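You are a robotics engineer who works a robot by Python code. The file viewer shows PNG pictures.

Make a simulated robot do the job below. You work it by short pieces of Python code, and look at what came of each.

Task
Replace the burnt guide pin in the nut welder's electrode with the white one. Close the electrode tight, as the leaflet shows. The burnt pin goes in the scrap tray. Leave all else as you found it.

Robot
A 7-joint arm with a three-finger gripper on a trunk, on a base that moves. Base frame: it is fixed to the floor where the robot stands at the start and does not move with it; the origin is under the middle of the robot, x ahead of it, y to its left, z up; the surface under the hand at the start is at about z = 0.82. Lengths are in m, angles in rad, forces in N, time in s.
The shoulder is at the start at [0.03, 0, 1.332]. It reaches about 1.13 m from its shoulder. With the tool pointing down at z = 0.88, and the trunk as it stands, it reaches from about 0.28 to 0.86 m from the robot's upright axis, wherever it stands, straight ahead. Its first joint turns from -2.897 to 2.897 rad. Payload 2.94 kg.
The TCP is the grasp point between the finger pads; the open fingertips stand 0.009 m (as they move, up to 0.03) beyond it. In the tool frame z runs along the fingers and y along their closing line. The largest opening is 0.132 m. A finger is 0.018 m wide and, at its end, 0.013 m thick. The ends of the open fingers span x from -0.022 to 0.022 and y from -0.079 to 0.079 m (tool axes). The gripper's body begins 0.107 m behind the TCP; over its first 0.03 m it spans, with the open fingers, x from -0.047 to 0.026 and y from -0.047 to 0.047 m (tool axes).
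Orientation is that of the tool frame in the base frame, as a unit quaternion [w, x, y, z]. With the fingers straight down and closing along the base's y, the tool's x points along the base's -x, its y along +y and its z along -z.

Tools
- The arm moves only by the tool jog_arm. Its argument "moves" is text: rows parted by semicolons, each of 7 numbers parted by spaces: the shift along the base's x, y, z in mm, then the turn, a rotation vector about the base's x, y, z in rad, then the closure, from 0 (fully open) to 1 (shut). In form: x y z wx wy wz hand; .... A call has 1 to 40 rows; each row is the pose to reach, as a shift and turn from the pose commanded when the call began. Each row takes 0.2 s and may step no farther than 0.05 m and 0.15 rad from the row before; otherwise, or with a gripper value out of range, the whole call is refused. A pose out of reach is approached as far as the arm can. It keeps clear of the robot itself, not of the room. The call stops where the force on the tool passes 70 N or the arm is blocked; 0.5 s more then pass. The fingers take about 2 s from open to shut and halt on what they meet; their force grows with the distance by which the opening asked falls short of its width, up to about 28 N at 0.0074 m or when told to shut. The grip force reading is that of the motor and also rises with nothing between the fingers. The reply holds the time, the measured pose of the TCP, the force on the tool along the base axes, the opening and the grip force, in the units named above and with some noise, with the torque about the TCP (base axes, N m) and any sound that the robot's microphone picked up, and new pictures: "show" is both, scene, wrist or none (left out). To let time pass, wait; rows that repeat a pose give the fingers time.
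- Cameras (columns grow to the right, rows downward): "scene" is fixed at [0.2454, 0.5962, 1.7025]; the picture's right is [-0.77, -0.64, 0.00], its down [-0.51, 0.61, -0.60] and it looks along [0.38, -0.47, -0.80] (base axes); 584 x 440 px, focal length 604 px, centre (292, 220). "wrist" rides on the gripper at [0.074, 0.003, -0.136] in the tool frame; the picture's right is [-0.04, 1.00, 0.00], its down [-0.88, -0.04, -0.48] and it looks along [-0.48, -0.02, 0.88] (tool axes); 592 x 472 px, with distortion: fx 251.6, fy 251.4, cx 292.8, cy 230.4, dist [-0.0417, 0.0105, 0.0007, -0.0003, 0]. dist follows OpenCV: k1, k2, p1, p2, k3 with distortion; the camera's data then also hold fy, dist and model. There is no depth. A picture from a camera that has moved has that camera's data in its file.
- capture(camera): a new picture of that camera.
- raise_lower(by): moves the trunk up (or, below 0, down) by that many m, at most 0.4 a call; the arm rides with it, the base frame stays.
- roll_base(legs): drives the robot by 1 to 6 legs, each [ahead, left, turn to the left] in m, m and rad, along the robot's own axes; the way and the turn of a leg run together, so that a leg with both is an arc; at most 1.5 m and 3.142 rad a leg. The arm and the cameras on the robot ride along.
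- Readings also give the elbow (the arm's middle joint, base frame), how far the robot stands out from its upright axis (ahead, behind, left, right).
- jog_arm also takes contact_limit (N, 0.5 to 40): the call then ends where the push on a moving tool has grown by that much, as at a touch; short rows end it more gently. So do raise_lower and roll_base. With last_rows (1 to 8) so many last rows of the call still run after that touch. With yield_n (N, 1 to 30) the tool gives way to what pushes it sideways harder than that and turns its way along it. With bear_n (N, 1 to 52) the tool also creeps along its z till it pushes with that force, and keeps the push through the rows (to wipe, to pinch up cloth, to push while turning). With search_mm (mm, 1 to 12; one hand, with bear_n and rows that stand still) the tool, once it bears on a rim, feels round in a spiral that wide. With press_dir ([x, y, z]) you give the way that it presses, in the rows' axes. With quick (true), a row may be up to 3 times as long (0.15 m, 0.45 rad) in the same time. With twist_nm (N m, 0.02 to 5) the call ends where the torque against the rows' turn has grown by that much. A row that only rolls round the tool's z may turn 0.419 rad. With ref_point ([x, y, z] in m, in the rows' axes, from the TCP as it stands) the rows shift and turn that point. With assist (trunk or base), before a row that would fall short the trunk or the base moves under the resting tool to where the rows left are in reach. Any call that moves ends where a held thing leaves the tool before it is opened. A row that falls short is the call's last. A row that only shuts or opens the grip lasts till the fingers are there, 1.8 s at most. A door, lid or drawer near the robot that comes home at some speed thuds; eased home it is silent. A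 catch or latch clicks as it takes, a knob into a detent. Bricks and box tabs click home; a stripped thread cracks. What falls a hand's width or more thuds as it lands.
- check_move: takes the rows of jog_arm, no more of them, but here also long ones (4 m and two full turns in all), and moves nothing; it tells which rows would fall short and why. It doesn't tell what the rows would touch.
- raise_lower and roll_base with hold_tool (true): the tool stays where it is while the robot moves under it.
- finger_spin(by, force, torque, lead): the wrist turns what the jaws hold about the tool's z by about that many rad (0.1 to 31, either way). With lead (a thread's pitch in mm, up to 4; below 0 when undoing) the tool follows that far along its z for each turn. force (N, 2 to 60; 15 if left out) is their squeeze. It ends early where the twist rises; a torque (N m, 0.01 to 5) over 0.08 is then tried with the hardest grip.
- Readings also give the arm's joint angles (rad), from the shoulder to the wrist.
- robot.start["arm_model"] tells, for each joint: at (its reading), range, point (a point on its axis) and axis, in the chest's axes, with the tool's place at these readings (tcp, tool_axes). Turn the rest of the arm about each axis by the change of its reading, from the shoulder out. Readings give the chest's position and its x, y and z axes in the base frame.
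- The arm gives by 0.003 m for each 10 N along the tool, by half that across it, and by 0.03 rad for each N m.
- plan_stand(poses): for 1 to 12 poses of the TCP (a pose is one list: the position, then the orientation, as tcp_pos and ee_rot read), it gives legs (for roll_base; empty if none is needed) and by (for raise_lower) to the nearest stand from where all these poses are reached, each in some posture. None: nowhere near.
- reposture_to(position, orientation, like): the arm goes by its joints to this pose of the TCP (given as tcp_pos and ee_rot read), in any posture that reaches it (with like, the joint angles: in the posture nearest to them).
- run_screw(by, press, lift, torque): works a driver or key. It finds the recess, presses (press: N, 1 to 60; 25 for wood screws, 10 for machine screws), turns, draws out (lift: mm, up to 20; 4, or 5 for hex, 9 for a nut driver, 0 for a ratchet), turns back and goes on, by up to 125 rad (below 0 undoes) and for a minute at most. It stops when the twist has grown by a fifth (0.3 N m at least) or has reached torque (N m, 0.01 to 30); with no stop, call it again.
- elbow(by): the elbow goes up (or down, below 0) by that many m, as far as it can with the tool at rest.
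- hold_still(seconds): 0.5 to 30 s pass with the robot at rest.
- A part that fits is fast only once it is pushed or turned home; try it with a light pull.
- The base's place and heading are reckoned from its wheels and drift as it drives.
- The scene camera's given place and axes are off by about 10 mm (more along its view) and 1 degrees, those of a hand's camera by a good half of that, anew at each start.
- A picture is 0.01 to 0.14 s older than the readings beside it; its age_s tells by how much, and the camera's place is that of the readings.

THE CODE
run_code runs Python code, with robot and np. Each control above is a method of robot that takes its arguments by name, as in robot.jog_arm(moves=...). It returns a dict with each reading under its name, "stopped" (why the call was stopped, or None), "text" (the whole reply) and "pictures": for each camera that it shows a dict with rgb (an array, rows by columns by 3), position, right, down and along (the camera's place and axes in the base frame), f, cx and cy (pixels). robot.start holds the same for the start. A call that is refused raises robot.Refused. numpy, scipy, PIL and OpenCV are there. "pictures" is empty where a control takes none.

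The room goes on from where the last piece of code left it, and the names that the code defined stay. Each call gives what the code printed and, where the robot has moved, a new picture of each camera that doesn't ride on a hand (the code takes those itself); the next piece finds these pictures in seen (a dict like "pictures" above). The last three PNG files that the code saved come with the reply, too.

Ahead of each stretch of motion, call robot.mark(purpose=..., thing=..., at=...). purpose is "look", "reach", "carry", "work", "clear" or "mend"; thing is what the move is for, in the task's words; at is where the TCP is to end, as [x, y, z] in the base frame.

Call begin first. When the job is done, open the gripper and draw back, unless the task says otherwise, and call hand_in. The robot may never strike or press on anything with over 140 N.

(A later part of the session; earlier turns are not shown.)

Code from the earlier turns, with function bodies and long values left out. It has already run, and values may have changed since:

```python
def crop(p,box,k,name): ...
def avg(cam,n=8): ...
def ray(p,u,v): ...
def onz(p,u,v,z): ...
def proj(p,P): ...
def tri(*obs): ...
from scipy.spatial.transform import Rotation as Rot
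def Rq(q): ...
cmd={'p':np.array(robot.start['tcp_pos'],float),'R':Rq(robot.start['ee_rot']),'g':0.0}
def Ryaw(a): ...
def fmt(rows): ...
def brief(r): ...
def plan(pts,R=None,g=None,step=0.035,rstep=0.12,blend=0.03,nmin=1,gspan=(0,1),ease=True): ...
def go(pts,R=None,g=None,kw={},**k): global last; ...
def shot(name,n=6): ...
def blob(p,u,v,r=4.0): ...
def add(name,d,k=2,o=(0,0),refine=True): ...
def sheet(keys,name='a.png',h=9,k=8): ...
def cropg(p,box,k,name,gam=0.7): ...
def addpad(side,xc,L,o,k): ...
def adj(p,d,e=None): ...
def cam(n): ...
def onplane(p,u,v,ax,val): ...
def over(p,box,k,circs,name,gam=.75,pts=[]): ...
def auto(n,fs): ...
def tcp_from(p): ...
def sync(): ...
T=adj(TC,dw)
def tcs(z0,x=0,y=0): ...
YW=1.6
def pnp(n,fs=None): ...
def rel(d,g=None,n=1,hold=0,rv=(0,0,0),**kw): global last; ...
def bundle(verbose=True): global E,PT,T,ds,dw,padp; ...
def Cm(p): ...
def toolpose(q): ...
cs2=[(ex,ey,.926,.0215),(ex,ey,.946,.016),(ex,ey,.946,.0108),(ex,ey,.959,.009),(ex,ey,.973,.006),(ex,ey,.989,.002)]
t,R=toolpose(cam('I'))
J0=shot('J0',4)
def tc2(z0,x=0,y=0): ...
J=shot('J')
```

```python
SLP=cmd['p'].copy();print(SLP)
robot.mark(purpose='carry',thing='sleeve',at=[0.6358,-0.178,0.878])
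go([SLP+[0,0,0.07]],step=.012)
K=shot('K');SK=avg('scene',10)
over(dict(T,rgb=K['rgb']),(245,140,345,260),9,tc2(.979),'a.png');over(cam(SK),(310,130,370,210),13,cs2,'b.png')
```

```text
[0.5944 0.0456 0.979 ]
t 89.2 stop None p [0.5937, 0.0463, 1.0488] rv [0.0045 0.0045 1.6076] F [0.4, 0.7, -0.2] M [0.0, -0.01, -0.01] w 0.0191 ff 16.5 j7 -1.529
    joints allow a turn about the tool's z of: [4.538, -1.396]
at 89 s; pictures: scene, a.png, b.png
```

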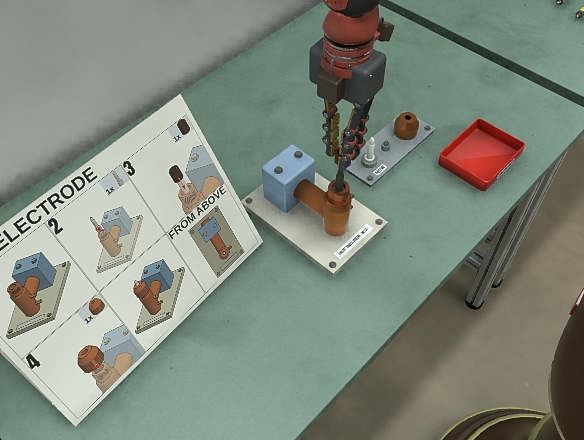

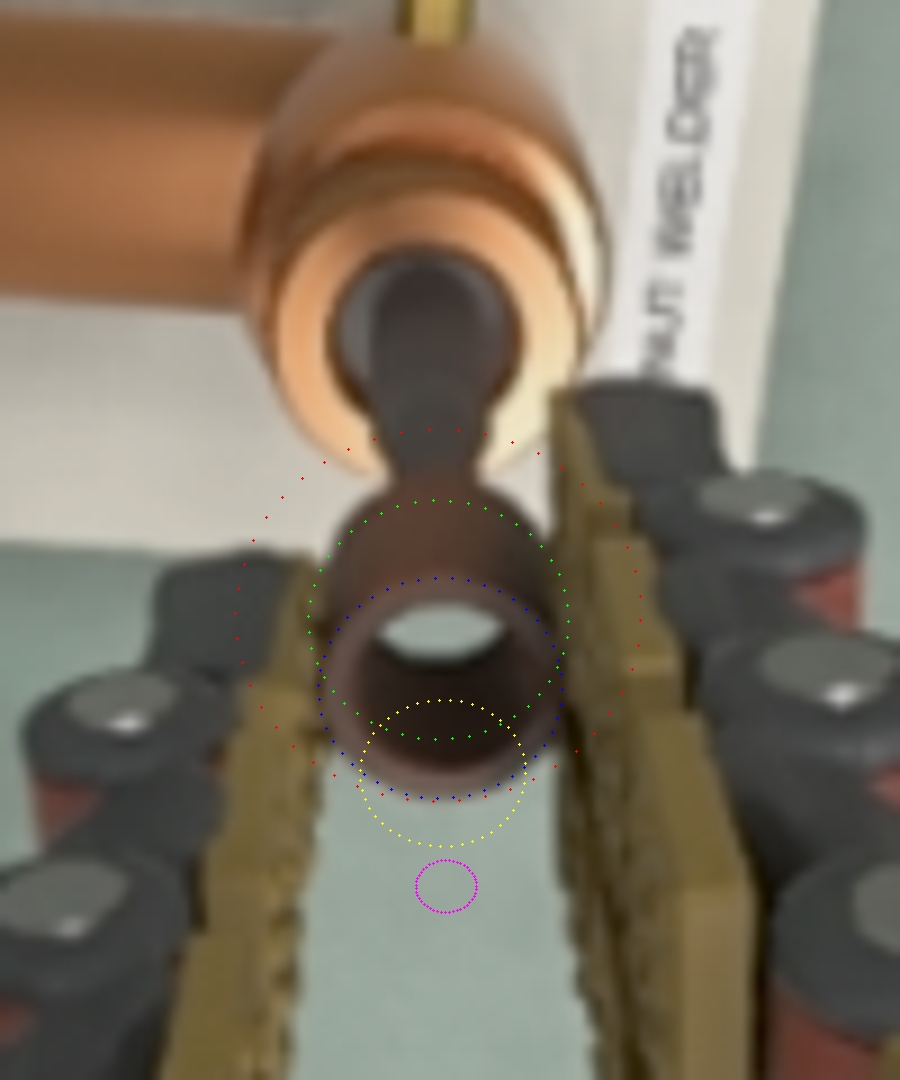

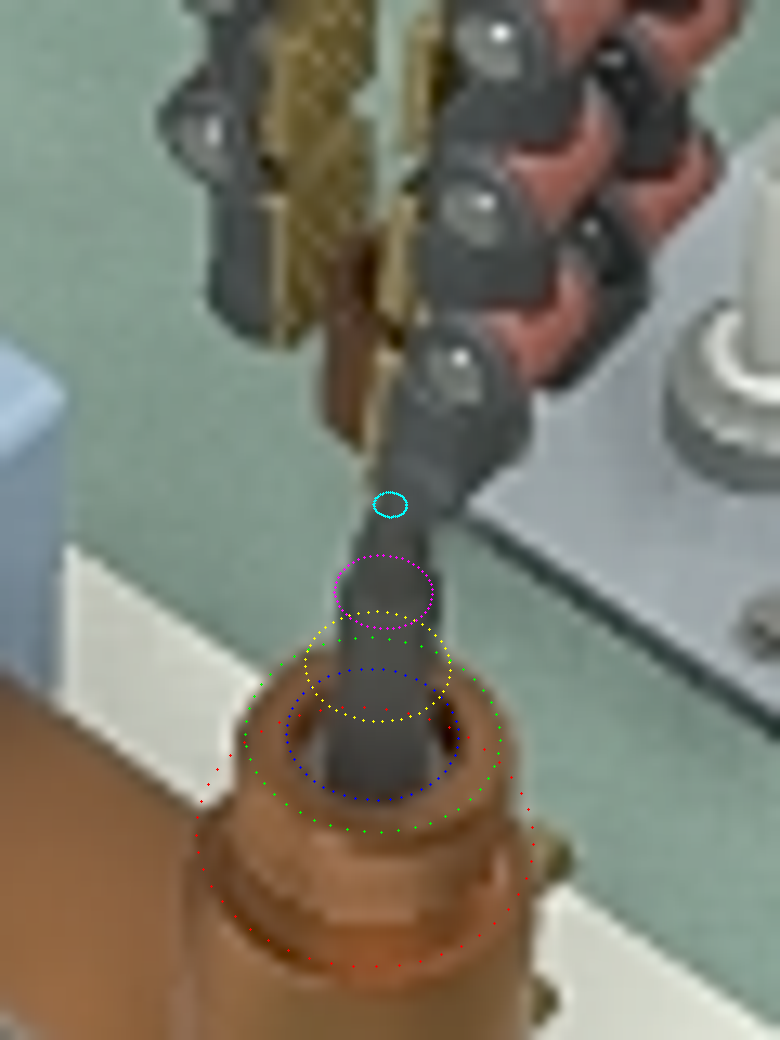

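```python
go([[0.6355,-0.1782,1.02],[0.6355,-0.1782,0.90]],blend=.08,step=.04)
L=shot('L');print(tcp_from(L)[0])
over(cam(L),(170,60,420,360),4,[(*PT['PG'],.0085)],'a.png',pts=list(PT.values()))
over(dict(T,rgb=L['rgb']),(245,140,345,260),9,[(0,0,.0195,.0097),(0,0,.0195,.0072),(0,0,.0415,.0097),(0,0,.0415,.0072),(0,0,.9-.8362,.0085),(0,0,.9-.8246,.0085)],'b.png')
```

```text
t 92.6 stop None p [0.6347, -0.179, 0.8991] rv [-0.      0.0045  1.6076] F [-1.3, 0.2, -0.8] M [-0.01, 0.02, -0.01] w 0.0191 ff 16.5 j7 -1.89
    joints allow a turn about the tool's z of: [4.887, -1.047]
[ 0.6355 -0.1769  0.8997]
at 93 s; pictures: scene, a.png, b.png
```

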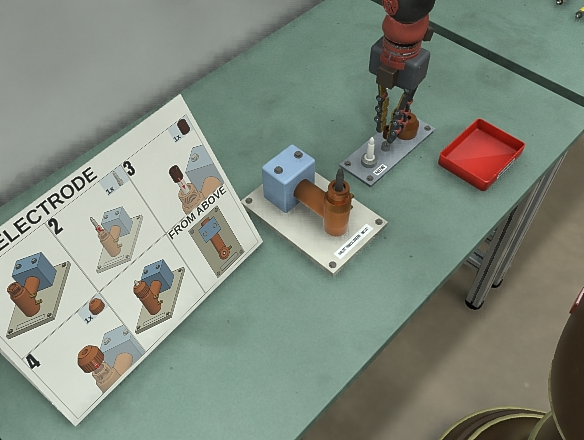

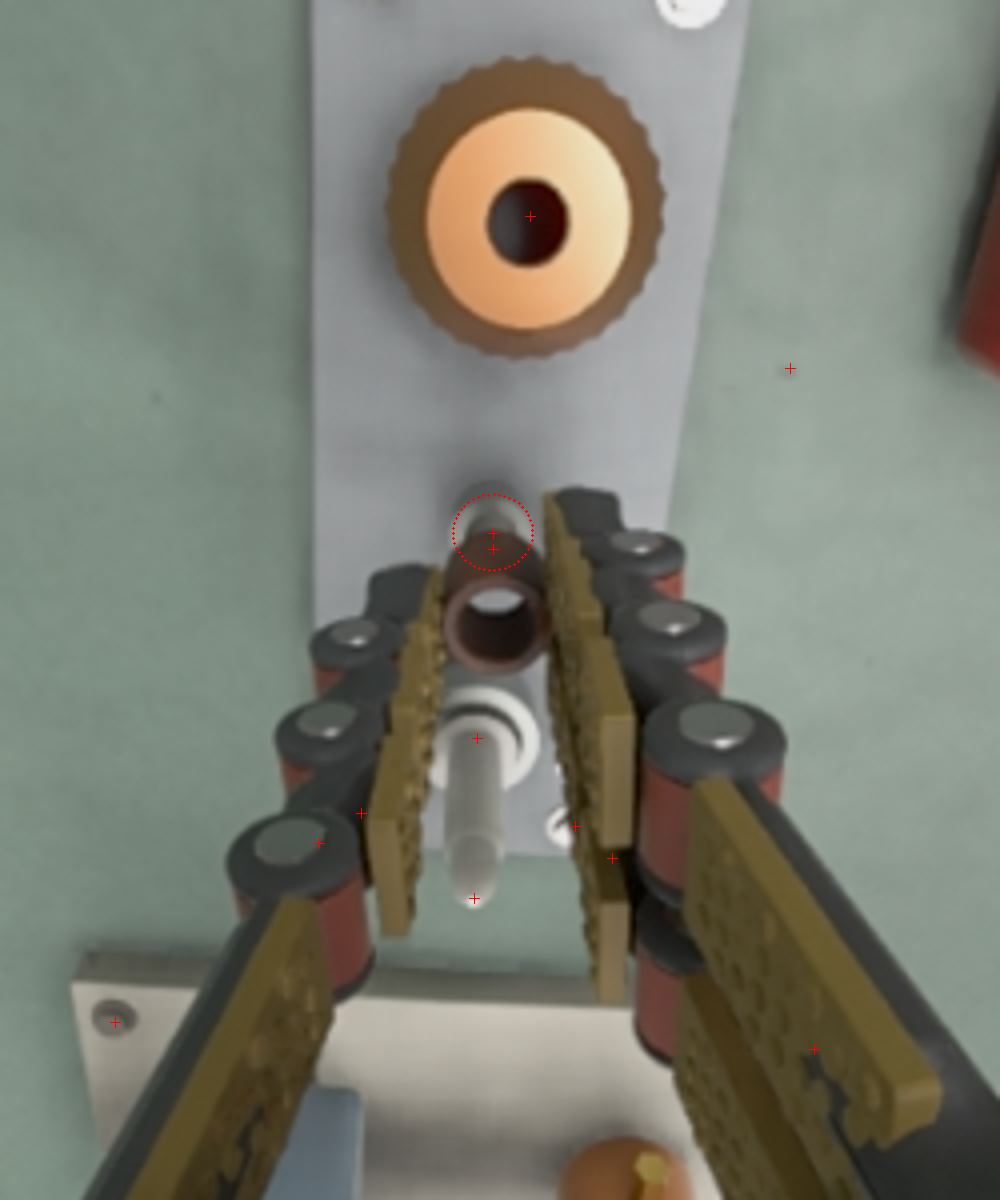

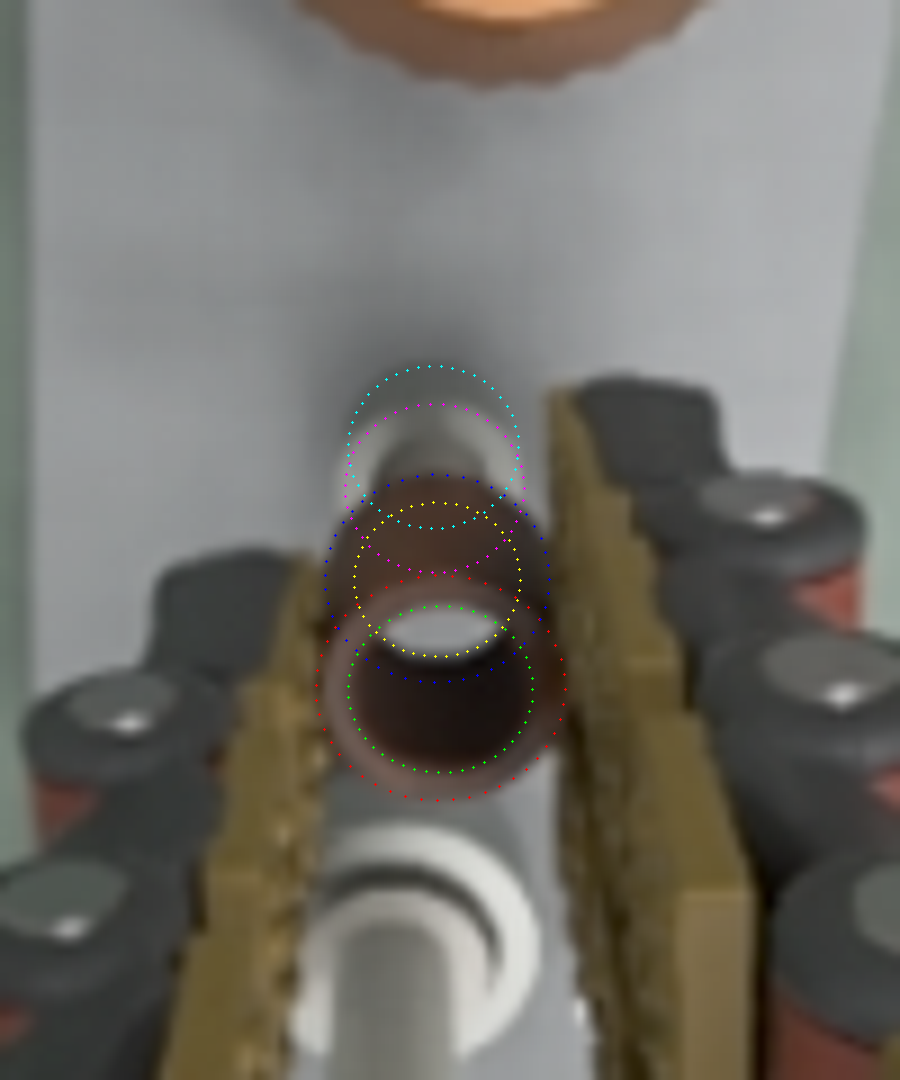

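```python
go([[0.6361,-0.1782,0.872]],step=.003,ease=False,kw=dict(contact_limit=3))
M=shot('M');print(tcp_from(M)[0])
over(dict(T,rgb=M['rgb']),(245,140,345,260),9,[(0,0,.0195,.0097),(0,0,.0195,.0072),(0,0,.0415,.0097)],'b.png')
```

```text
t 95.0 stop stopped in row 9: the force on the tool changed by as much as was asked; the commanded pose now lies on the row's line, as far along as the tool got p [0.636, -0.1774, 0.879] rv [0.0022 0.0067 1.6076] F [-0.8, 0.5, 0.6] M [-0.03, 0.0, 0.0] w 0.0191 ff 16.0 j7 -1.888
    joints allow a turn about the tool's z of: [4.887, -1.047]
    stopped in row 9: the force on the tool changed by as much as was asked; the commanded pose now lies on the row's line, as far along as the tool got
[ 0.6359 -0.1768  0.8788]
at 95 s; pictures: scene, b.png
```

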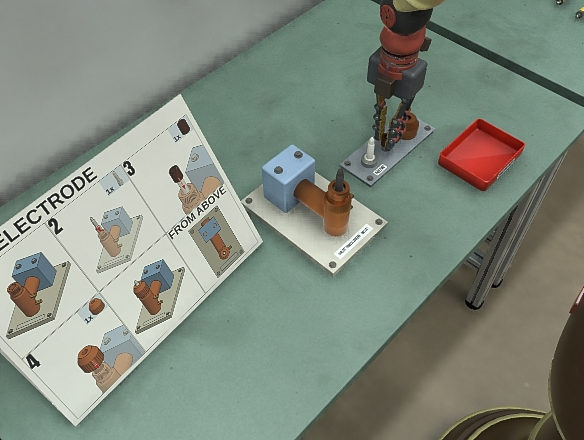

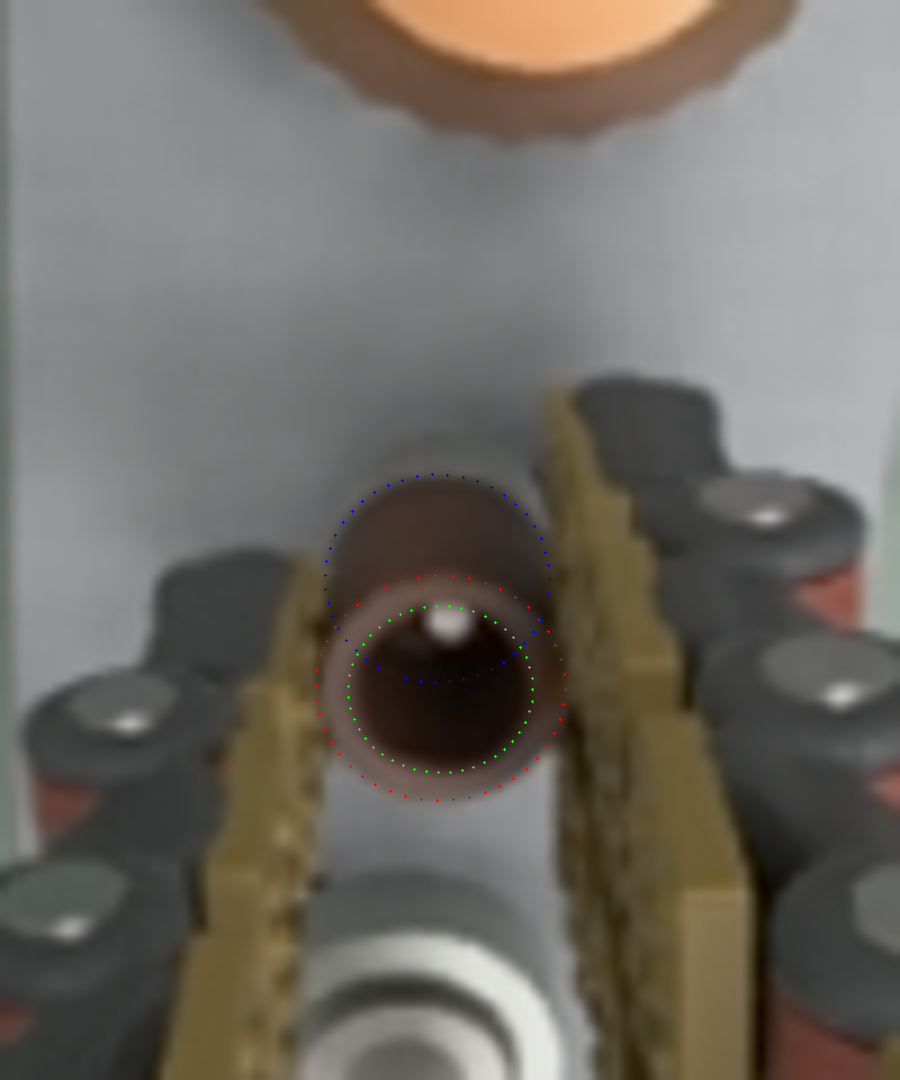

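```python
PEGP=np.array([0.636,-0.1778,0.879]);cmd['p']=PEGP.copy()
robot.mark(purpose='clear',thing='sleeve',at=[0.636,-0.178,0.95])
rel([0,0,0],g=0.77)
M2=shot('M2',4)
robot.mark(purpose='reach',thing='burnt guide pin',at=[0.5946,0.0456,0.981])
go([[0.636,-0.1778,1.0],[0.5946,0.0456,1.075],[0.5946,0.0456,1.02]],blend=.06,step=.04)
N=shot('N')
over(dict(T,rgb=M2['rgb']),(245,140,345,260),9,[(0,0,.0195,.0097),(0,0,.0195,.0072),(0,0,.0415,.0097)],'a.png')
over(dict(T,rgb=N['rgb']),(245,140,345,240),10,tc2(1.02),'b.png')
```

```text
t 95.7 stop None p [0.6355, -0.1778, 0.8792] rv [0.0022 0.0045 1.6076] F [-0.4, -0.9, 0.0] M [-0.03, -0.03, 0.01] w 0.0301 ff 0.1 j7 -1.89
    mean force: [-0.21, -0.07, 0.04]
    joints allow a turn about the tool's z of: [4.887, -1.047]
t 99.4 stop None p [0.5944, 0.0453, 1.0215] rv [0.0022 0.0067 1.6076] F [-0.1, -0.3, -0.2] M [-0.02, -0.04, -0.04] w 0.0301 ff 0.1 j7 -1.525
    joints allow a turn about the tool's z of: [4.538, -1.396]
at 99 s; pictures: scene, a.png, b.png
```

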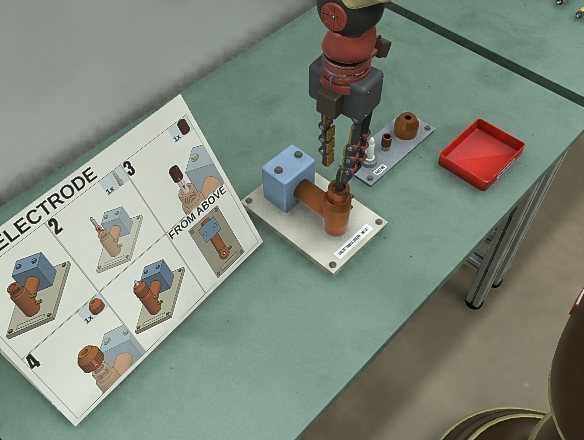

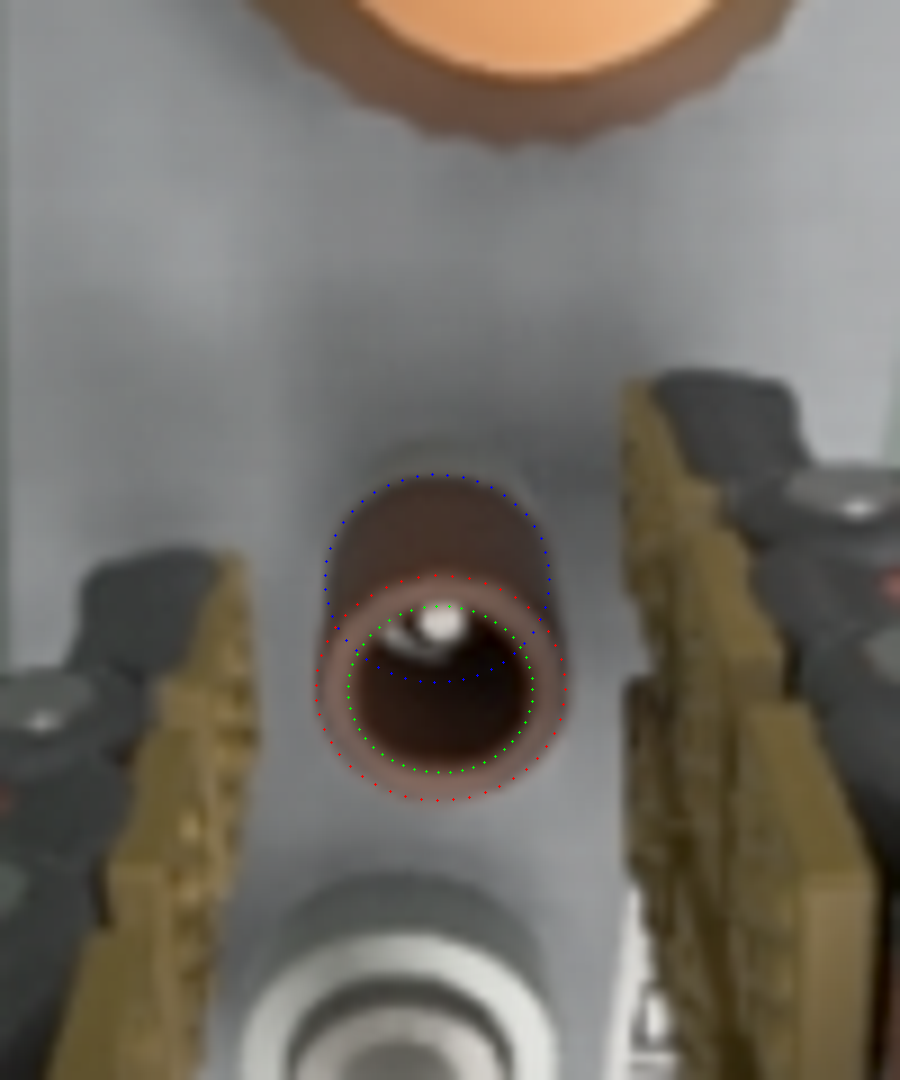

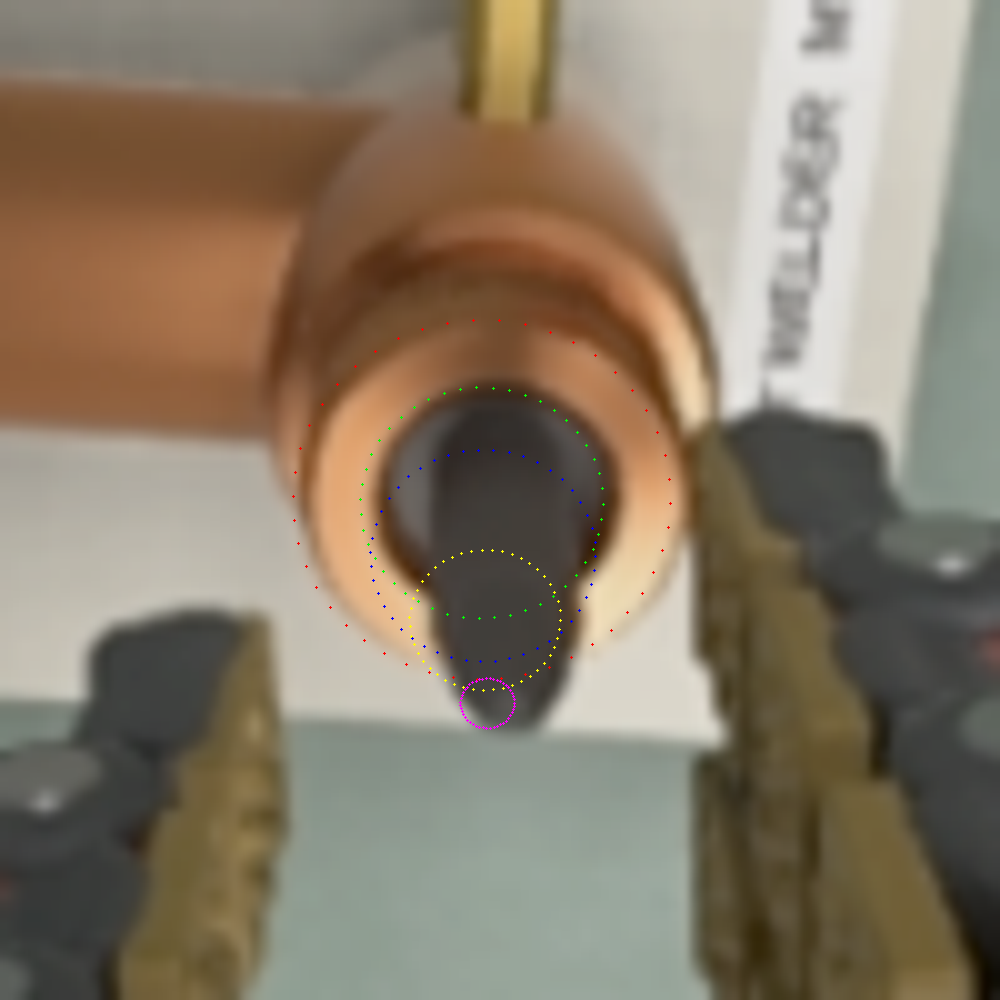

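```python
cmd['R']=Rot.from_rotvec([0,0.003,0])*Ryaw(YW)
go([[0.594,0.0456,0.981]],R=Ryaw(YW),g=0.80,step=.018)
O0=shot('O0',4)
rel([0,0,0],g=0.955,hold=1)
O=shot('O')
over(dict(T,rgb=O0['rgb']),(245,160,345,260),10,tc2(.981),'a.png');over(dict(T,rgb=O['rgb']),(245,160,345,260),10,tc2(.981),'b.png')
cA=cam('A');cS=cam('S')
for a,s in(((341,212),(1179,215)),((532,214),(1028,370)),((533,359),(842,255)),((362,355),(999,114))):
    print(tri((cA,a[0]/2-.5,a[1]/2-.5),(cS,230+s[0]/4-.5,90+s[1]/4-.5)))
```

```text
t 101.4 stop None p [0.5923, 0.0447, 0.9815] rv [-0.     -0.      1.6047] F [0.2, -0.1, -0.8] M [-0.01, 0.03, 0.03] w 0.0262 ff 0.1 j7 -1.536
    joints allow a turn about the tool's z of: [4.538, -1.396]
t 103.3 stop None p [0.5926, 0.0444, 0.982] rv [-0.0022 -0.0067  1.6076] F [1.7, 1.9, 0.1] M [0.03, -0.1, 0.0] w 0.0111 ff 15.3 j7 -1.534
    mean force: [1.22, 0.36, -0.07]
    joints allow a turn about the tool's z of: [4.538, -1.396]
(array([ 0.4197, -0.3376,  0.8477]), [0.0002809097364996161, 0.00028090973649959])
(array([ 0.4286, -0.2019,  0.849 ]), [0.001176473856725185, 0.0011764738567251987])
(array([ 0.5333, -0.2107,  0.85  ]), [0.000459816513198241, 0.00045981651319810114])
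(array([ 0.5238, -0.3494,  0.8452]), [0.000490903606196123, 0.0004909036061959704])
at 103 s; pictures: scene, a.png, b.png
```

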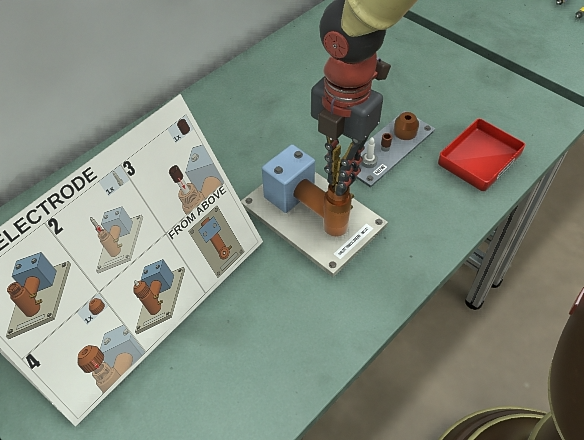

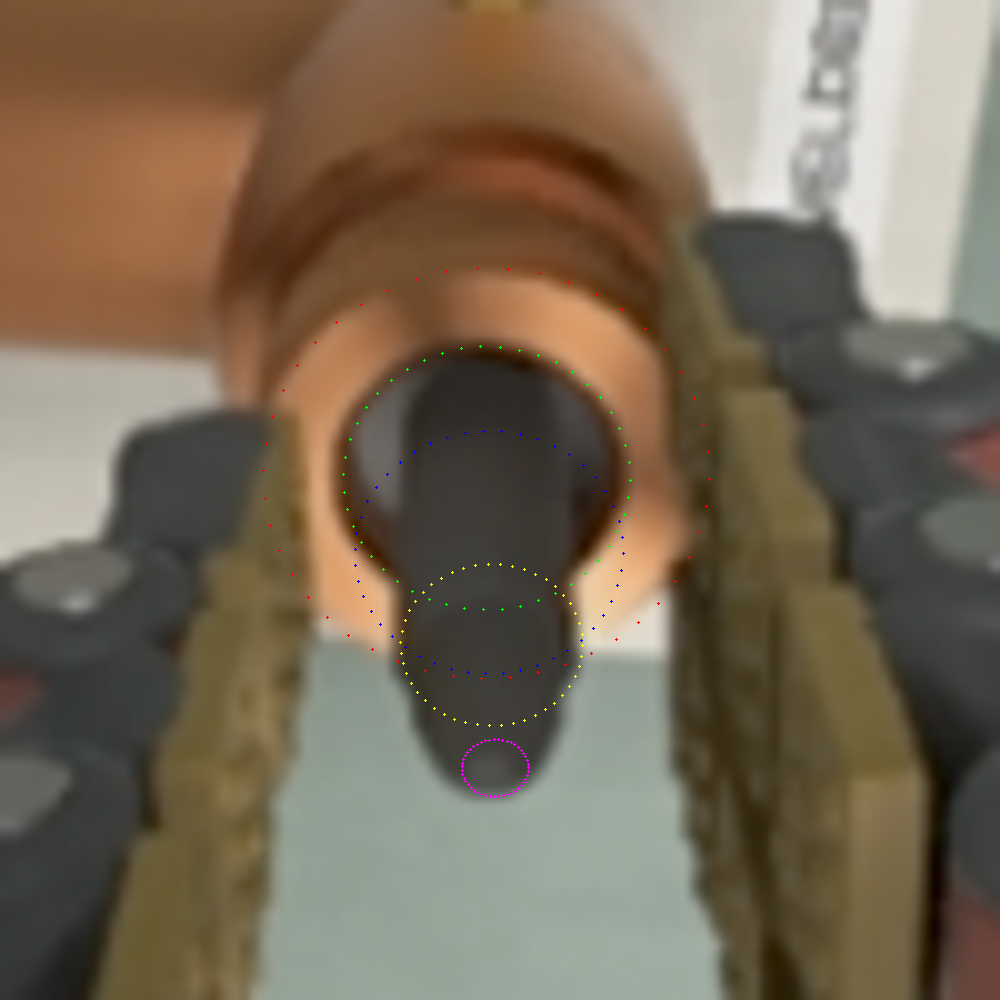

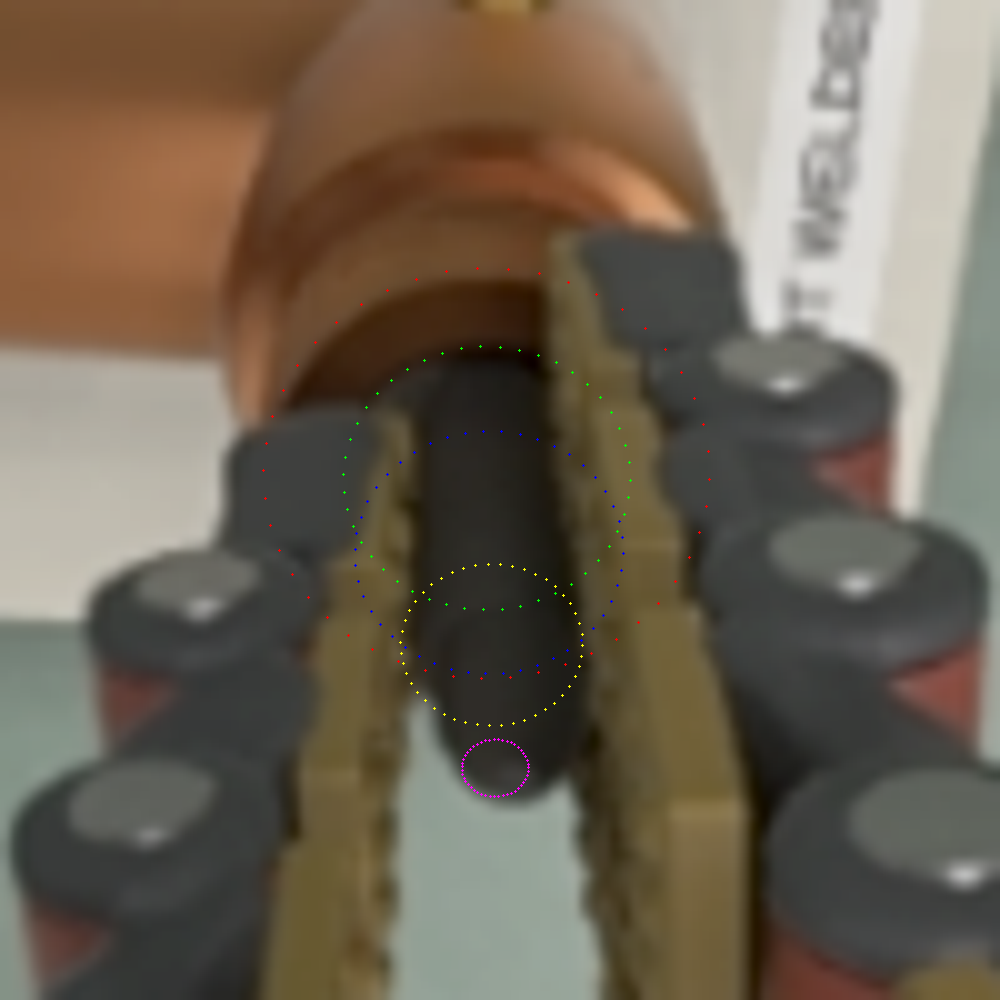

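```python
robot.mark(purpose='carry',thing='burnt guide pin',at=[0.477,-0.27,0.88])
go([[0.5945,0.046,1.045]],step=.012)
P1=shot('P');SP=avg('scene',10)
over(dict(T,rgb=P1['rgb']),(245,140,345,260),9,[(0,0.0008,.981-.938,.01),(0,0.0008,.981-.921,.01)],'a.png',gam=.6);cropg(SP,(310,130,370,210),13,'b.png')
```

```text
t 105.1 stop None p [0.5936, 0.0442, 1.0447] rv [-0.     -0.0022  1.6076] F [-0.2, -0.4, -0.5] M [0.01, -0.01, 0.05] w 0.0111 ff 15.1 j7 -1.529
    joints allow a turn about the tool's z of: [4.538, -1.396]
at 105 s; pictures: scene, a.png, b.png
```

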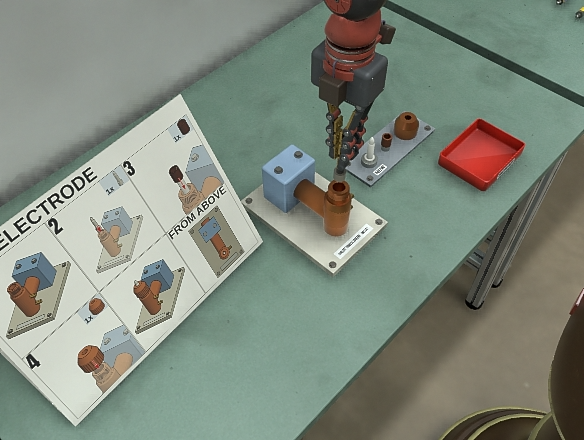

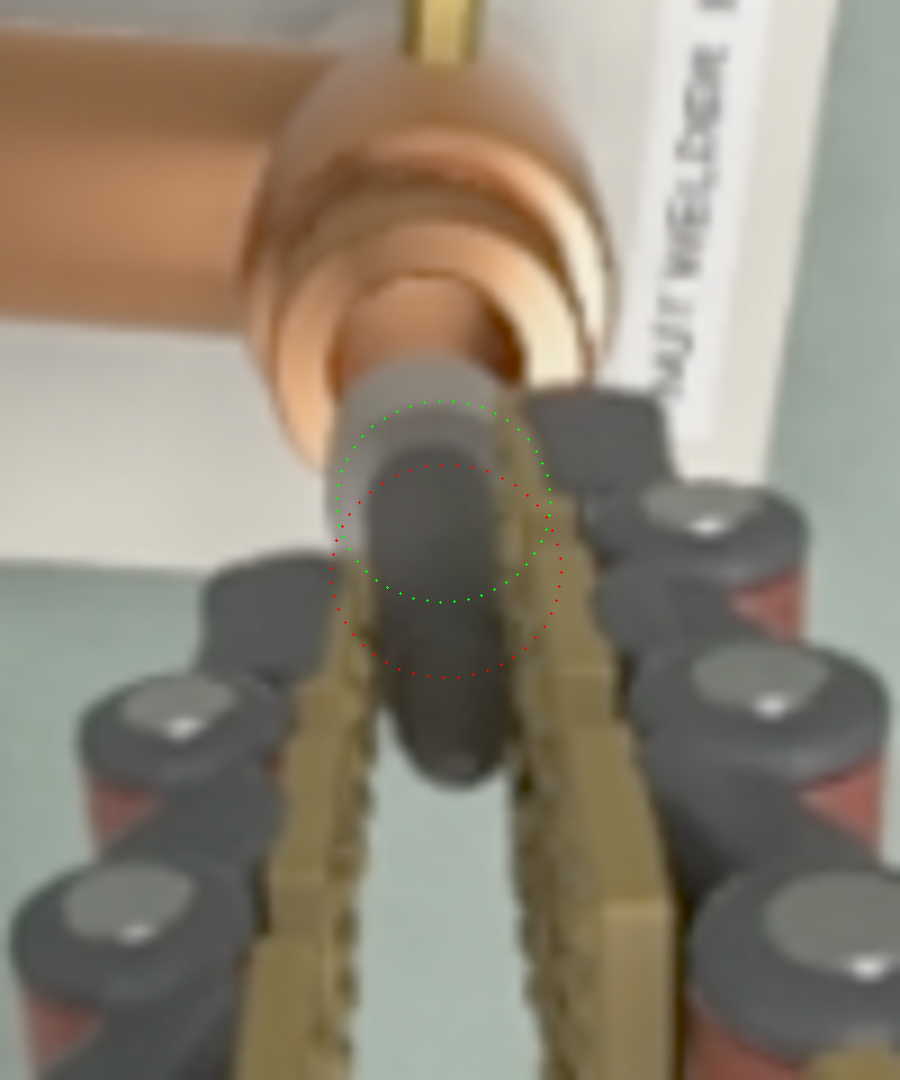

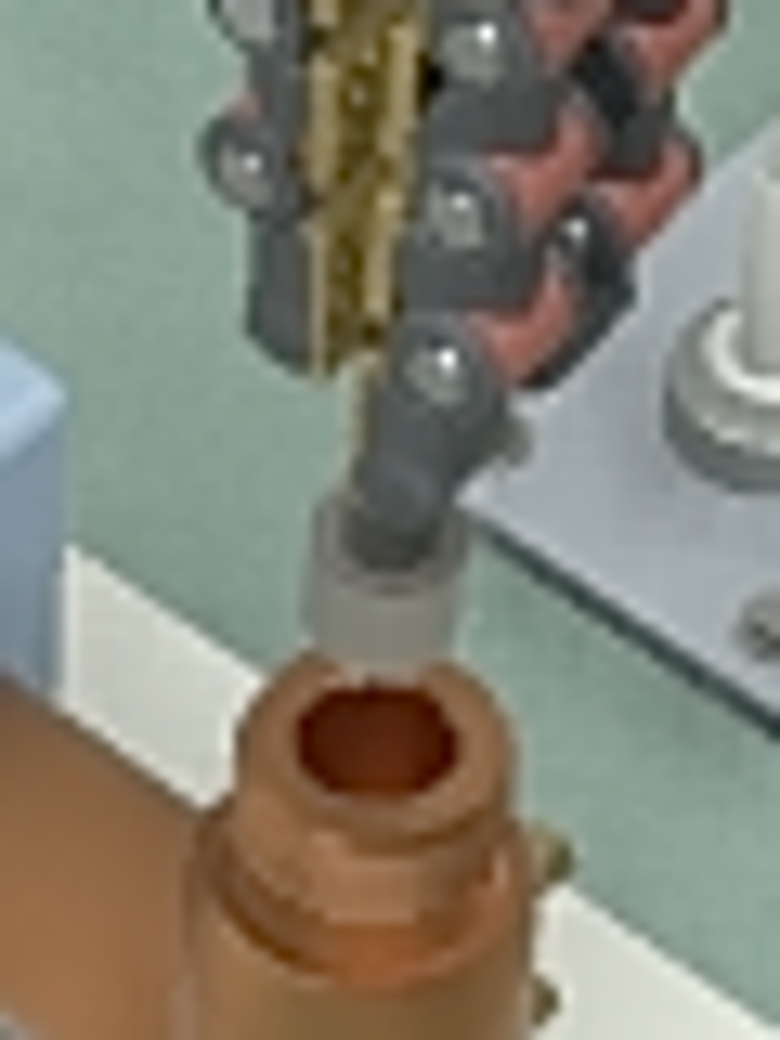

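```python
r=robot.hold_still(seconds=0.5);brief(r)
P2=shot('P2')
def pinc(zt,x=0,y=0): return [(x,y,zt+.0515,.01),(x,y,zt+.0685,.01),(x,y,zt+.016,.006),(x,y,zt,.002)]
over(dict(T,rgb=P2['rgb']),(245,140,345,260),9,pinc(.0075,0,.0005),'a.png',gam=.5)
over(cam(SP),(310,130,370,210),13,[(0.5938,0.0455,1.0447-z,r_) for _,_,z,r_ in pinc(.0075)],'b.png')
print(np.abs(P2['rgb'][170:235,280:305].astype(float)-P1['rgb'][170:235,280:305]).mean())
```

```text
t 105.6 stop None p [0.5936, 0.0443, 1.0447] rv [-0.     -0.0022  1.6076] F [-0.3, 0.6, 0.0] M [-0.01, 0.0, 0.02] w 0.0111 ff 15.1 j7 -1.529
    mean force: [0.24, 0.08, -0.19]
1.0164102564102564
at 106 s; pictures: scene, a.png, b.png
```

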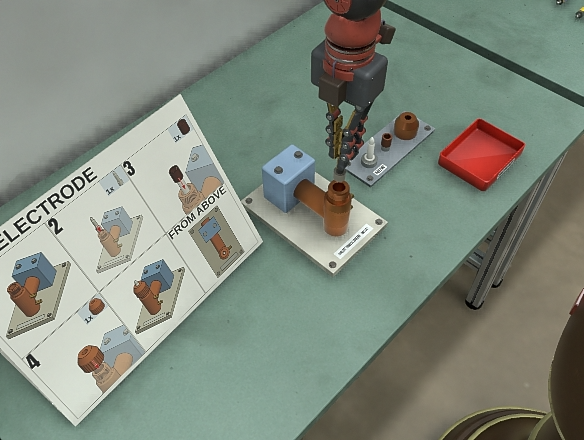

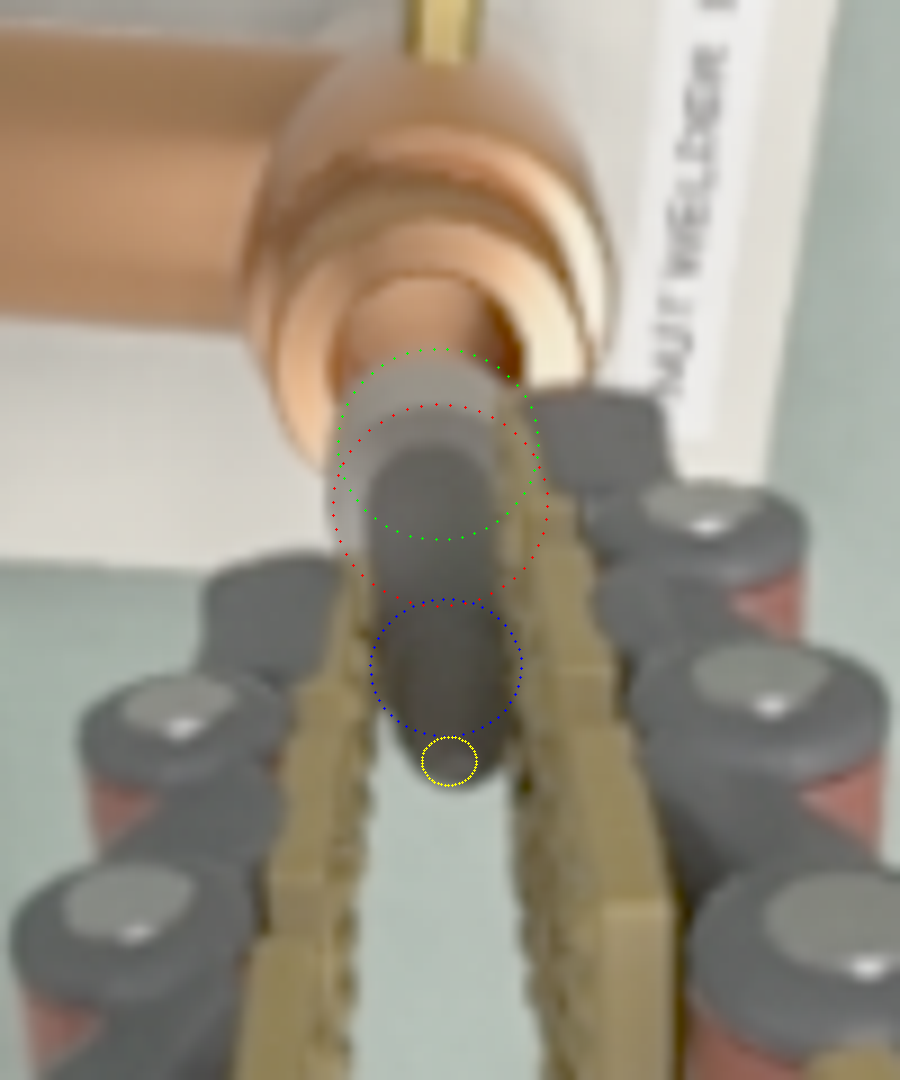

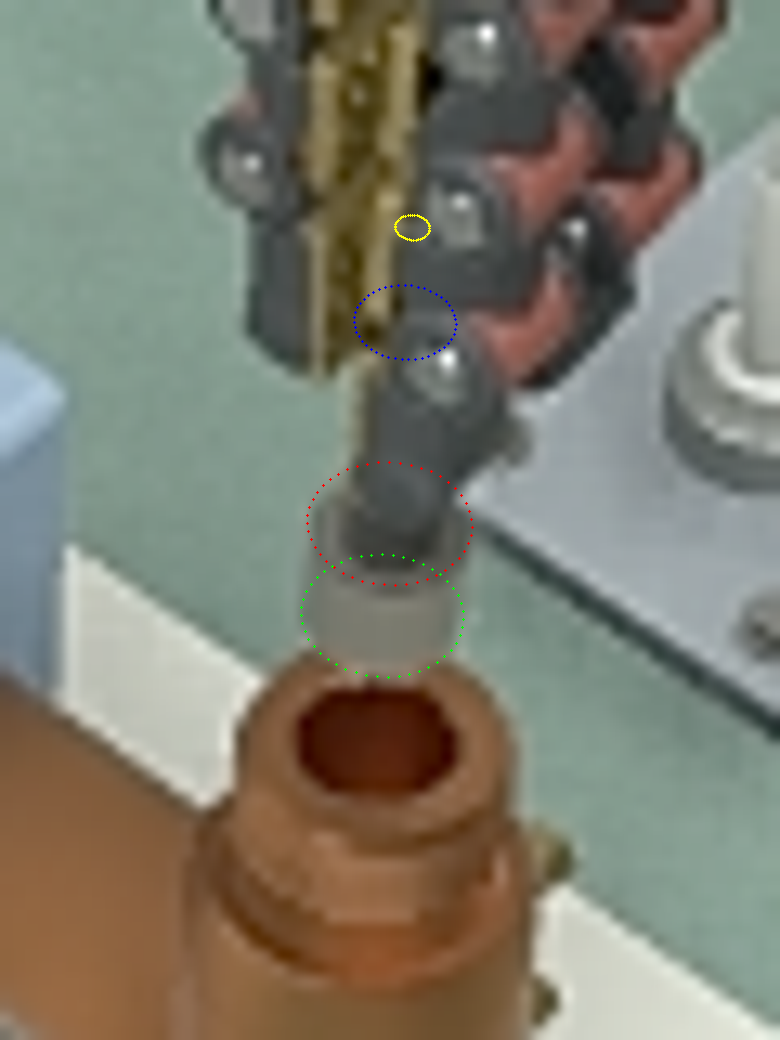

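```python
robot.mark(purpose='carry',thing='burnt guide pin',at=[0.477,-0.272,0.895])
go([[0.477,-0.272,1.04],[0.477,-0.272,0.907]],blend=.09,step=.032)
go([[0.477,-0.272,0.886]],step=.003,ease=False,kw=dict(contact_limit=3))
Q=shot('Q');cropg(Q,(100,40,500,400),3,'a.png');cropg(avg('scene',8),(425,90,535,200),9,'b.png')
```

```text
t 110.5 stop None p [0.4758, -0.274, 0.9086] rv [-0.     -0.0022  1.6076] F [0.3, -0.2, 1.0] M [0.04, 0.0, 0.03] w 0.0111 ff 14.6 j7 -2.169
    joints allow a turn about the tool's z of: [5.061, -0.698]
t 112.0 stop stopped in row 5: the force on the tool changed by as much as was asked; the commanded pose now lies on the row's line, as far along as the tool got p [0.4761, -0.2742, 0.8979] rv [-0.     -0.0022  1.6076] F [0.2, 0.1, 0.4] M [0.05, 0.01, 0.0] w 0.0111 ff 14.9 j7 -2.169
    joints allow a turn about the tool's z of: [5.061, -0.873]
    stopped in row 5: the force on the tool changed by as much as was asked; the commanded pose now lies on the row's line, as far along as the tool got
at 112 s; pictures: scene, a.png, b.png
```

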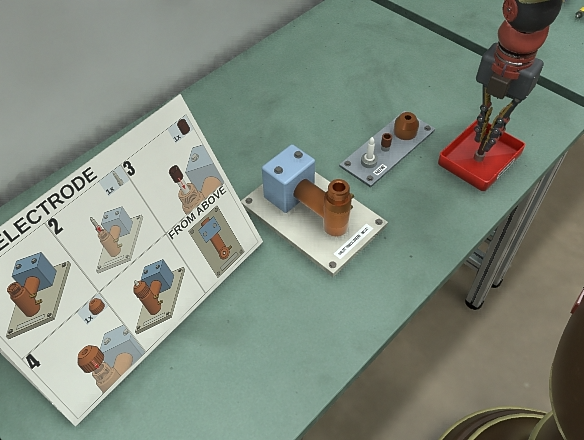

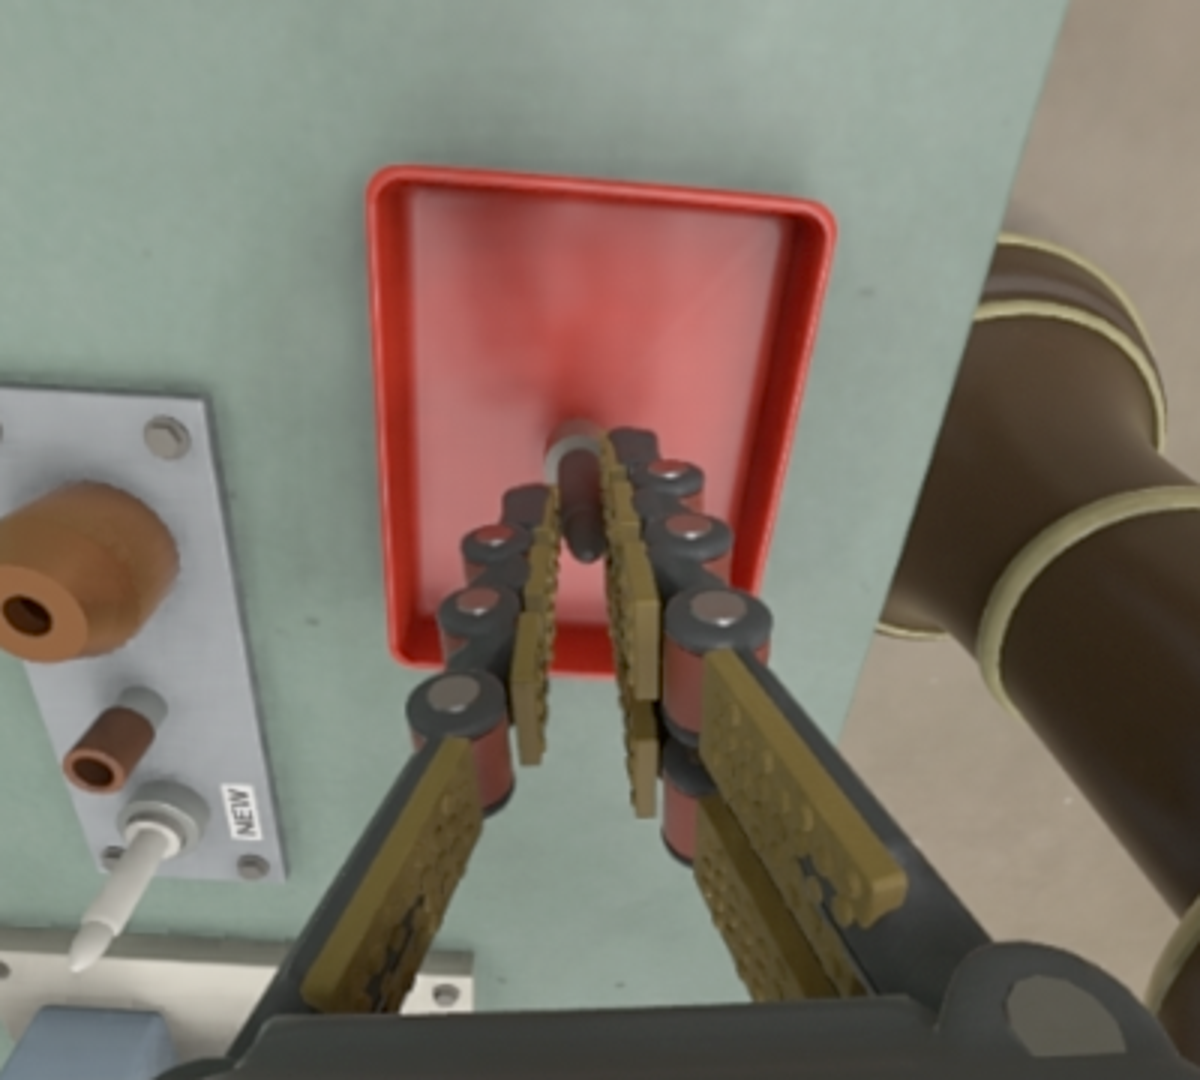

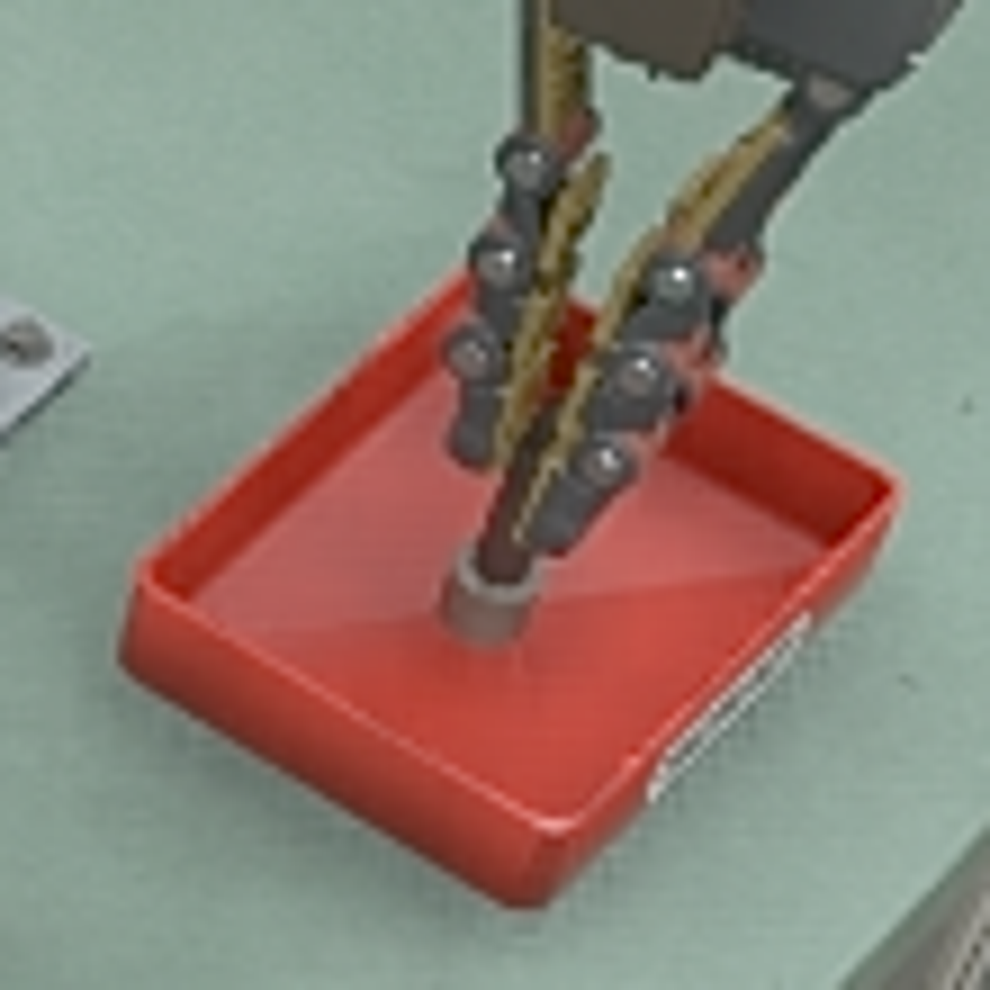

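```python
cmd['p']=np.array([0.477,-0.2725,0.8975])
robot.mark(purpose='clear',thing='burnt guide pin',at=[0.477,-0.272,0.95])
rel([0,0,0],g=0.79)
robot.mark(purpose='reach',thing='white guide pin',at=[0.6408,-0.1264,0.886])
go([[0.477,-0.2725,0.975],[0.6408,-0.1264,0.975],[0.6408,-0.1264,0.925]],blend=.04,step=.04)
U=shot('U');print(tcp_from(U)[0])
def wc(z0,x=0,y=0): return [(x,y,z0-.8356,.0152),(x,y,z0-.8415,.01),(x,y,z0-.8775,.006),(x,y,z0-.893,.001)]
over(dict(T,rgb=U['rgb']),(245,140,345,240),10,wc(.925),'b.png',gam=1)
```

```text
t 113.0 stop None p [0.4766, -0.2719, 0.8986] rv [ 0.0045 -0.0022  1.6076] F [0.3, -0.4, -0.4] M [0.02, 0.03, 0.01] w 0.027 ff 0.0 j7 -2.169
    mean force: [-0.33, 0.14, -0.23]
    joints allow a turn about the tool's z of: [5.061, -0.873]
t 116.2 stop None p [0.6407, -0.1266, 0.9272] rv [ 0.0022 -0.0022  1.6076] F [0.7, -0.3, 1.1] M [0.03, 0.01, 0.0] w 0.027 ff 0.0 j7 -1.82
    joints allow a turn about the tool's z of: [4.712, -1.047]
[ 0.6401 -0.1254  0.9266]
at 116 s; pictures: scene, b.png
```

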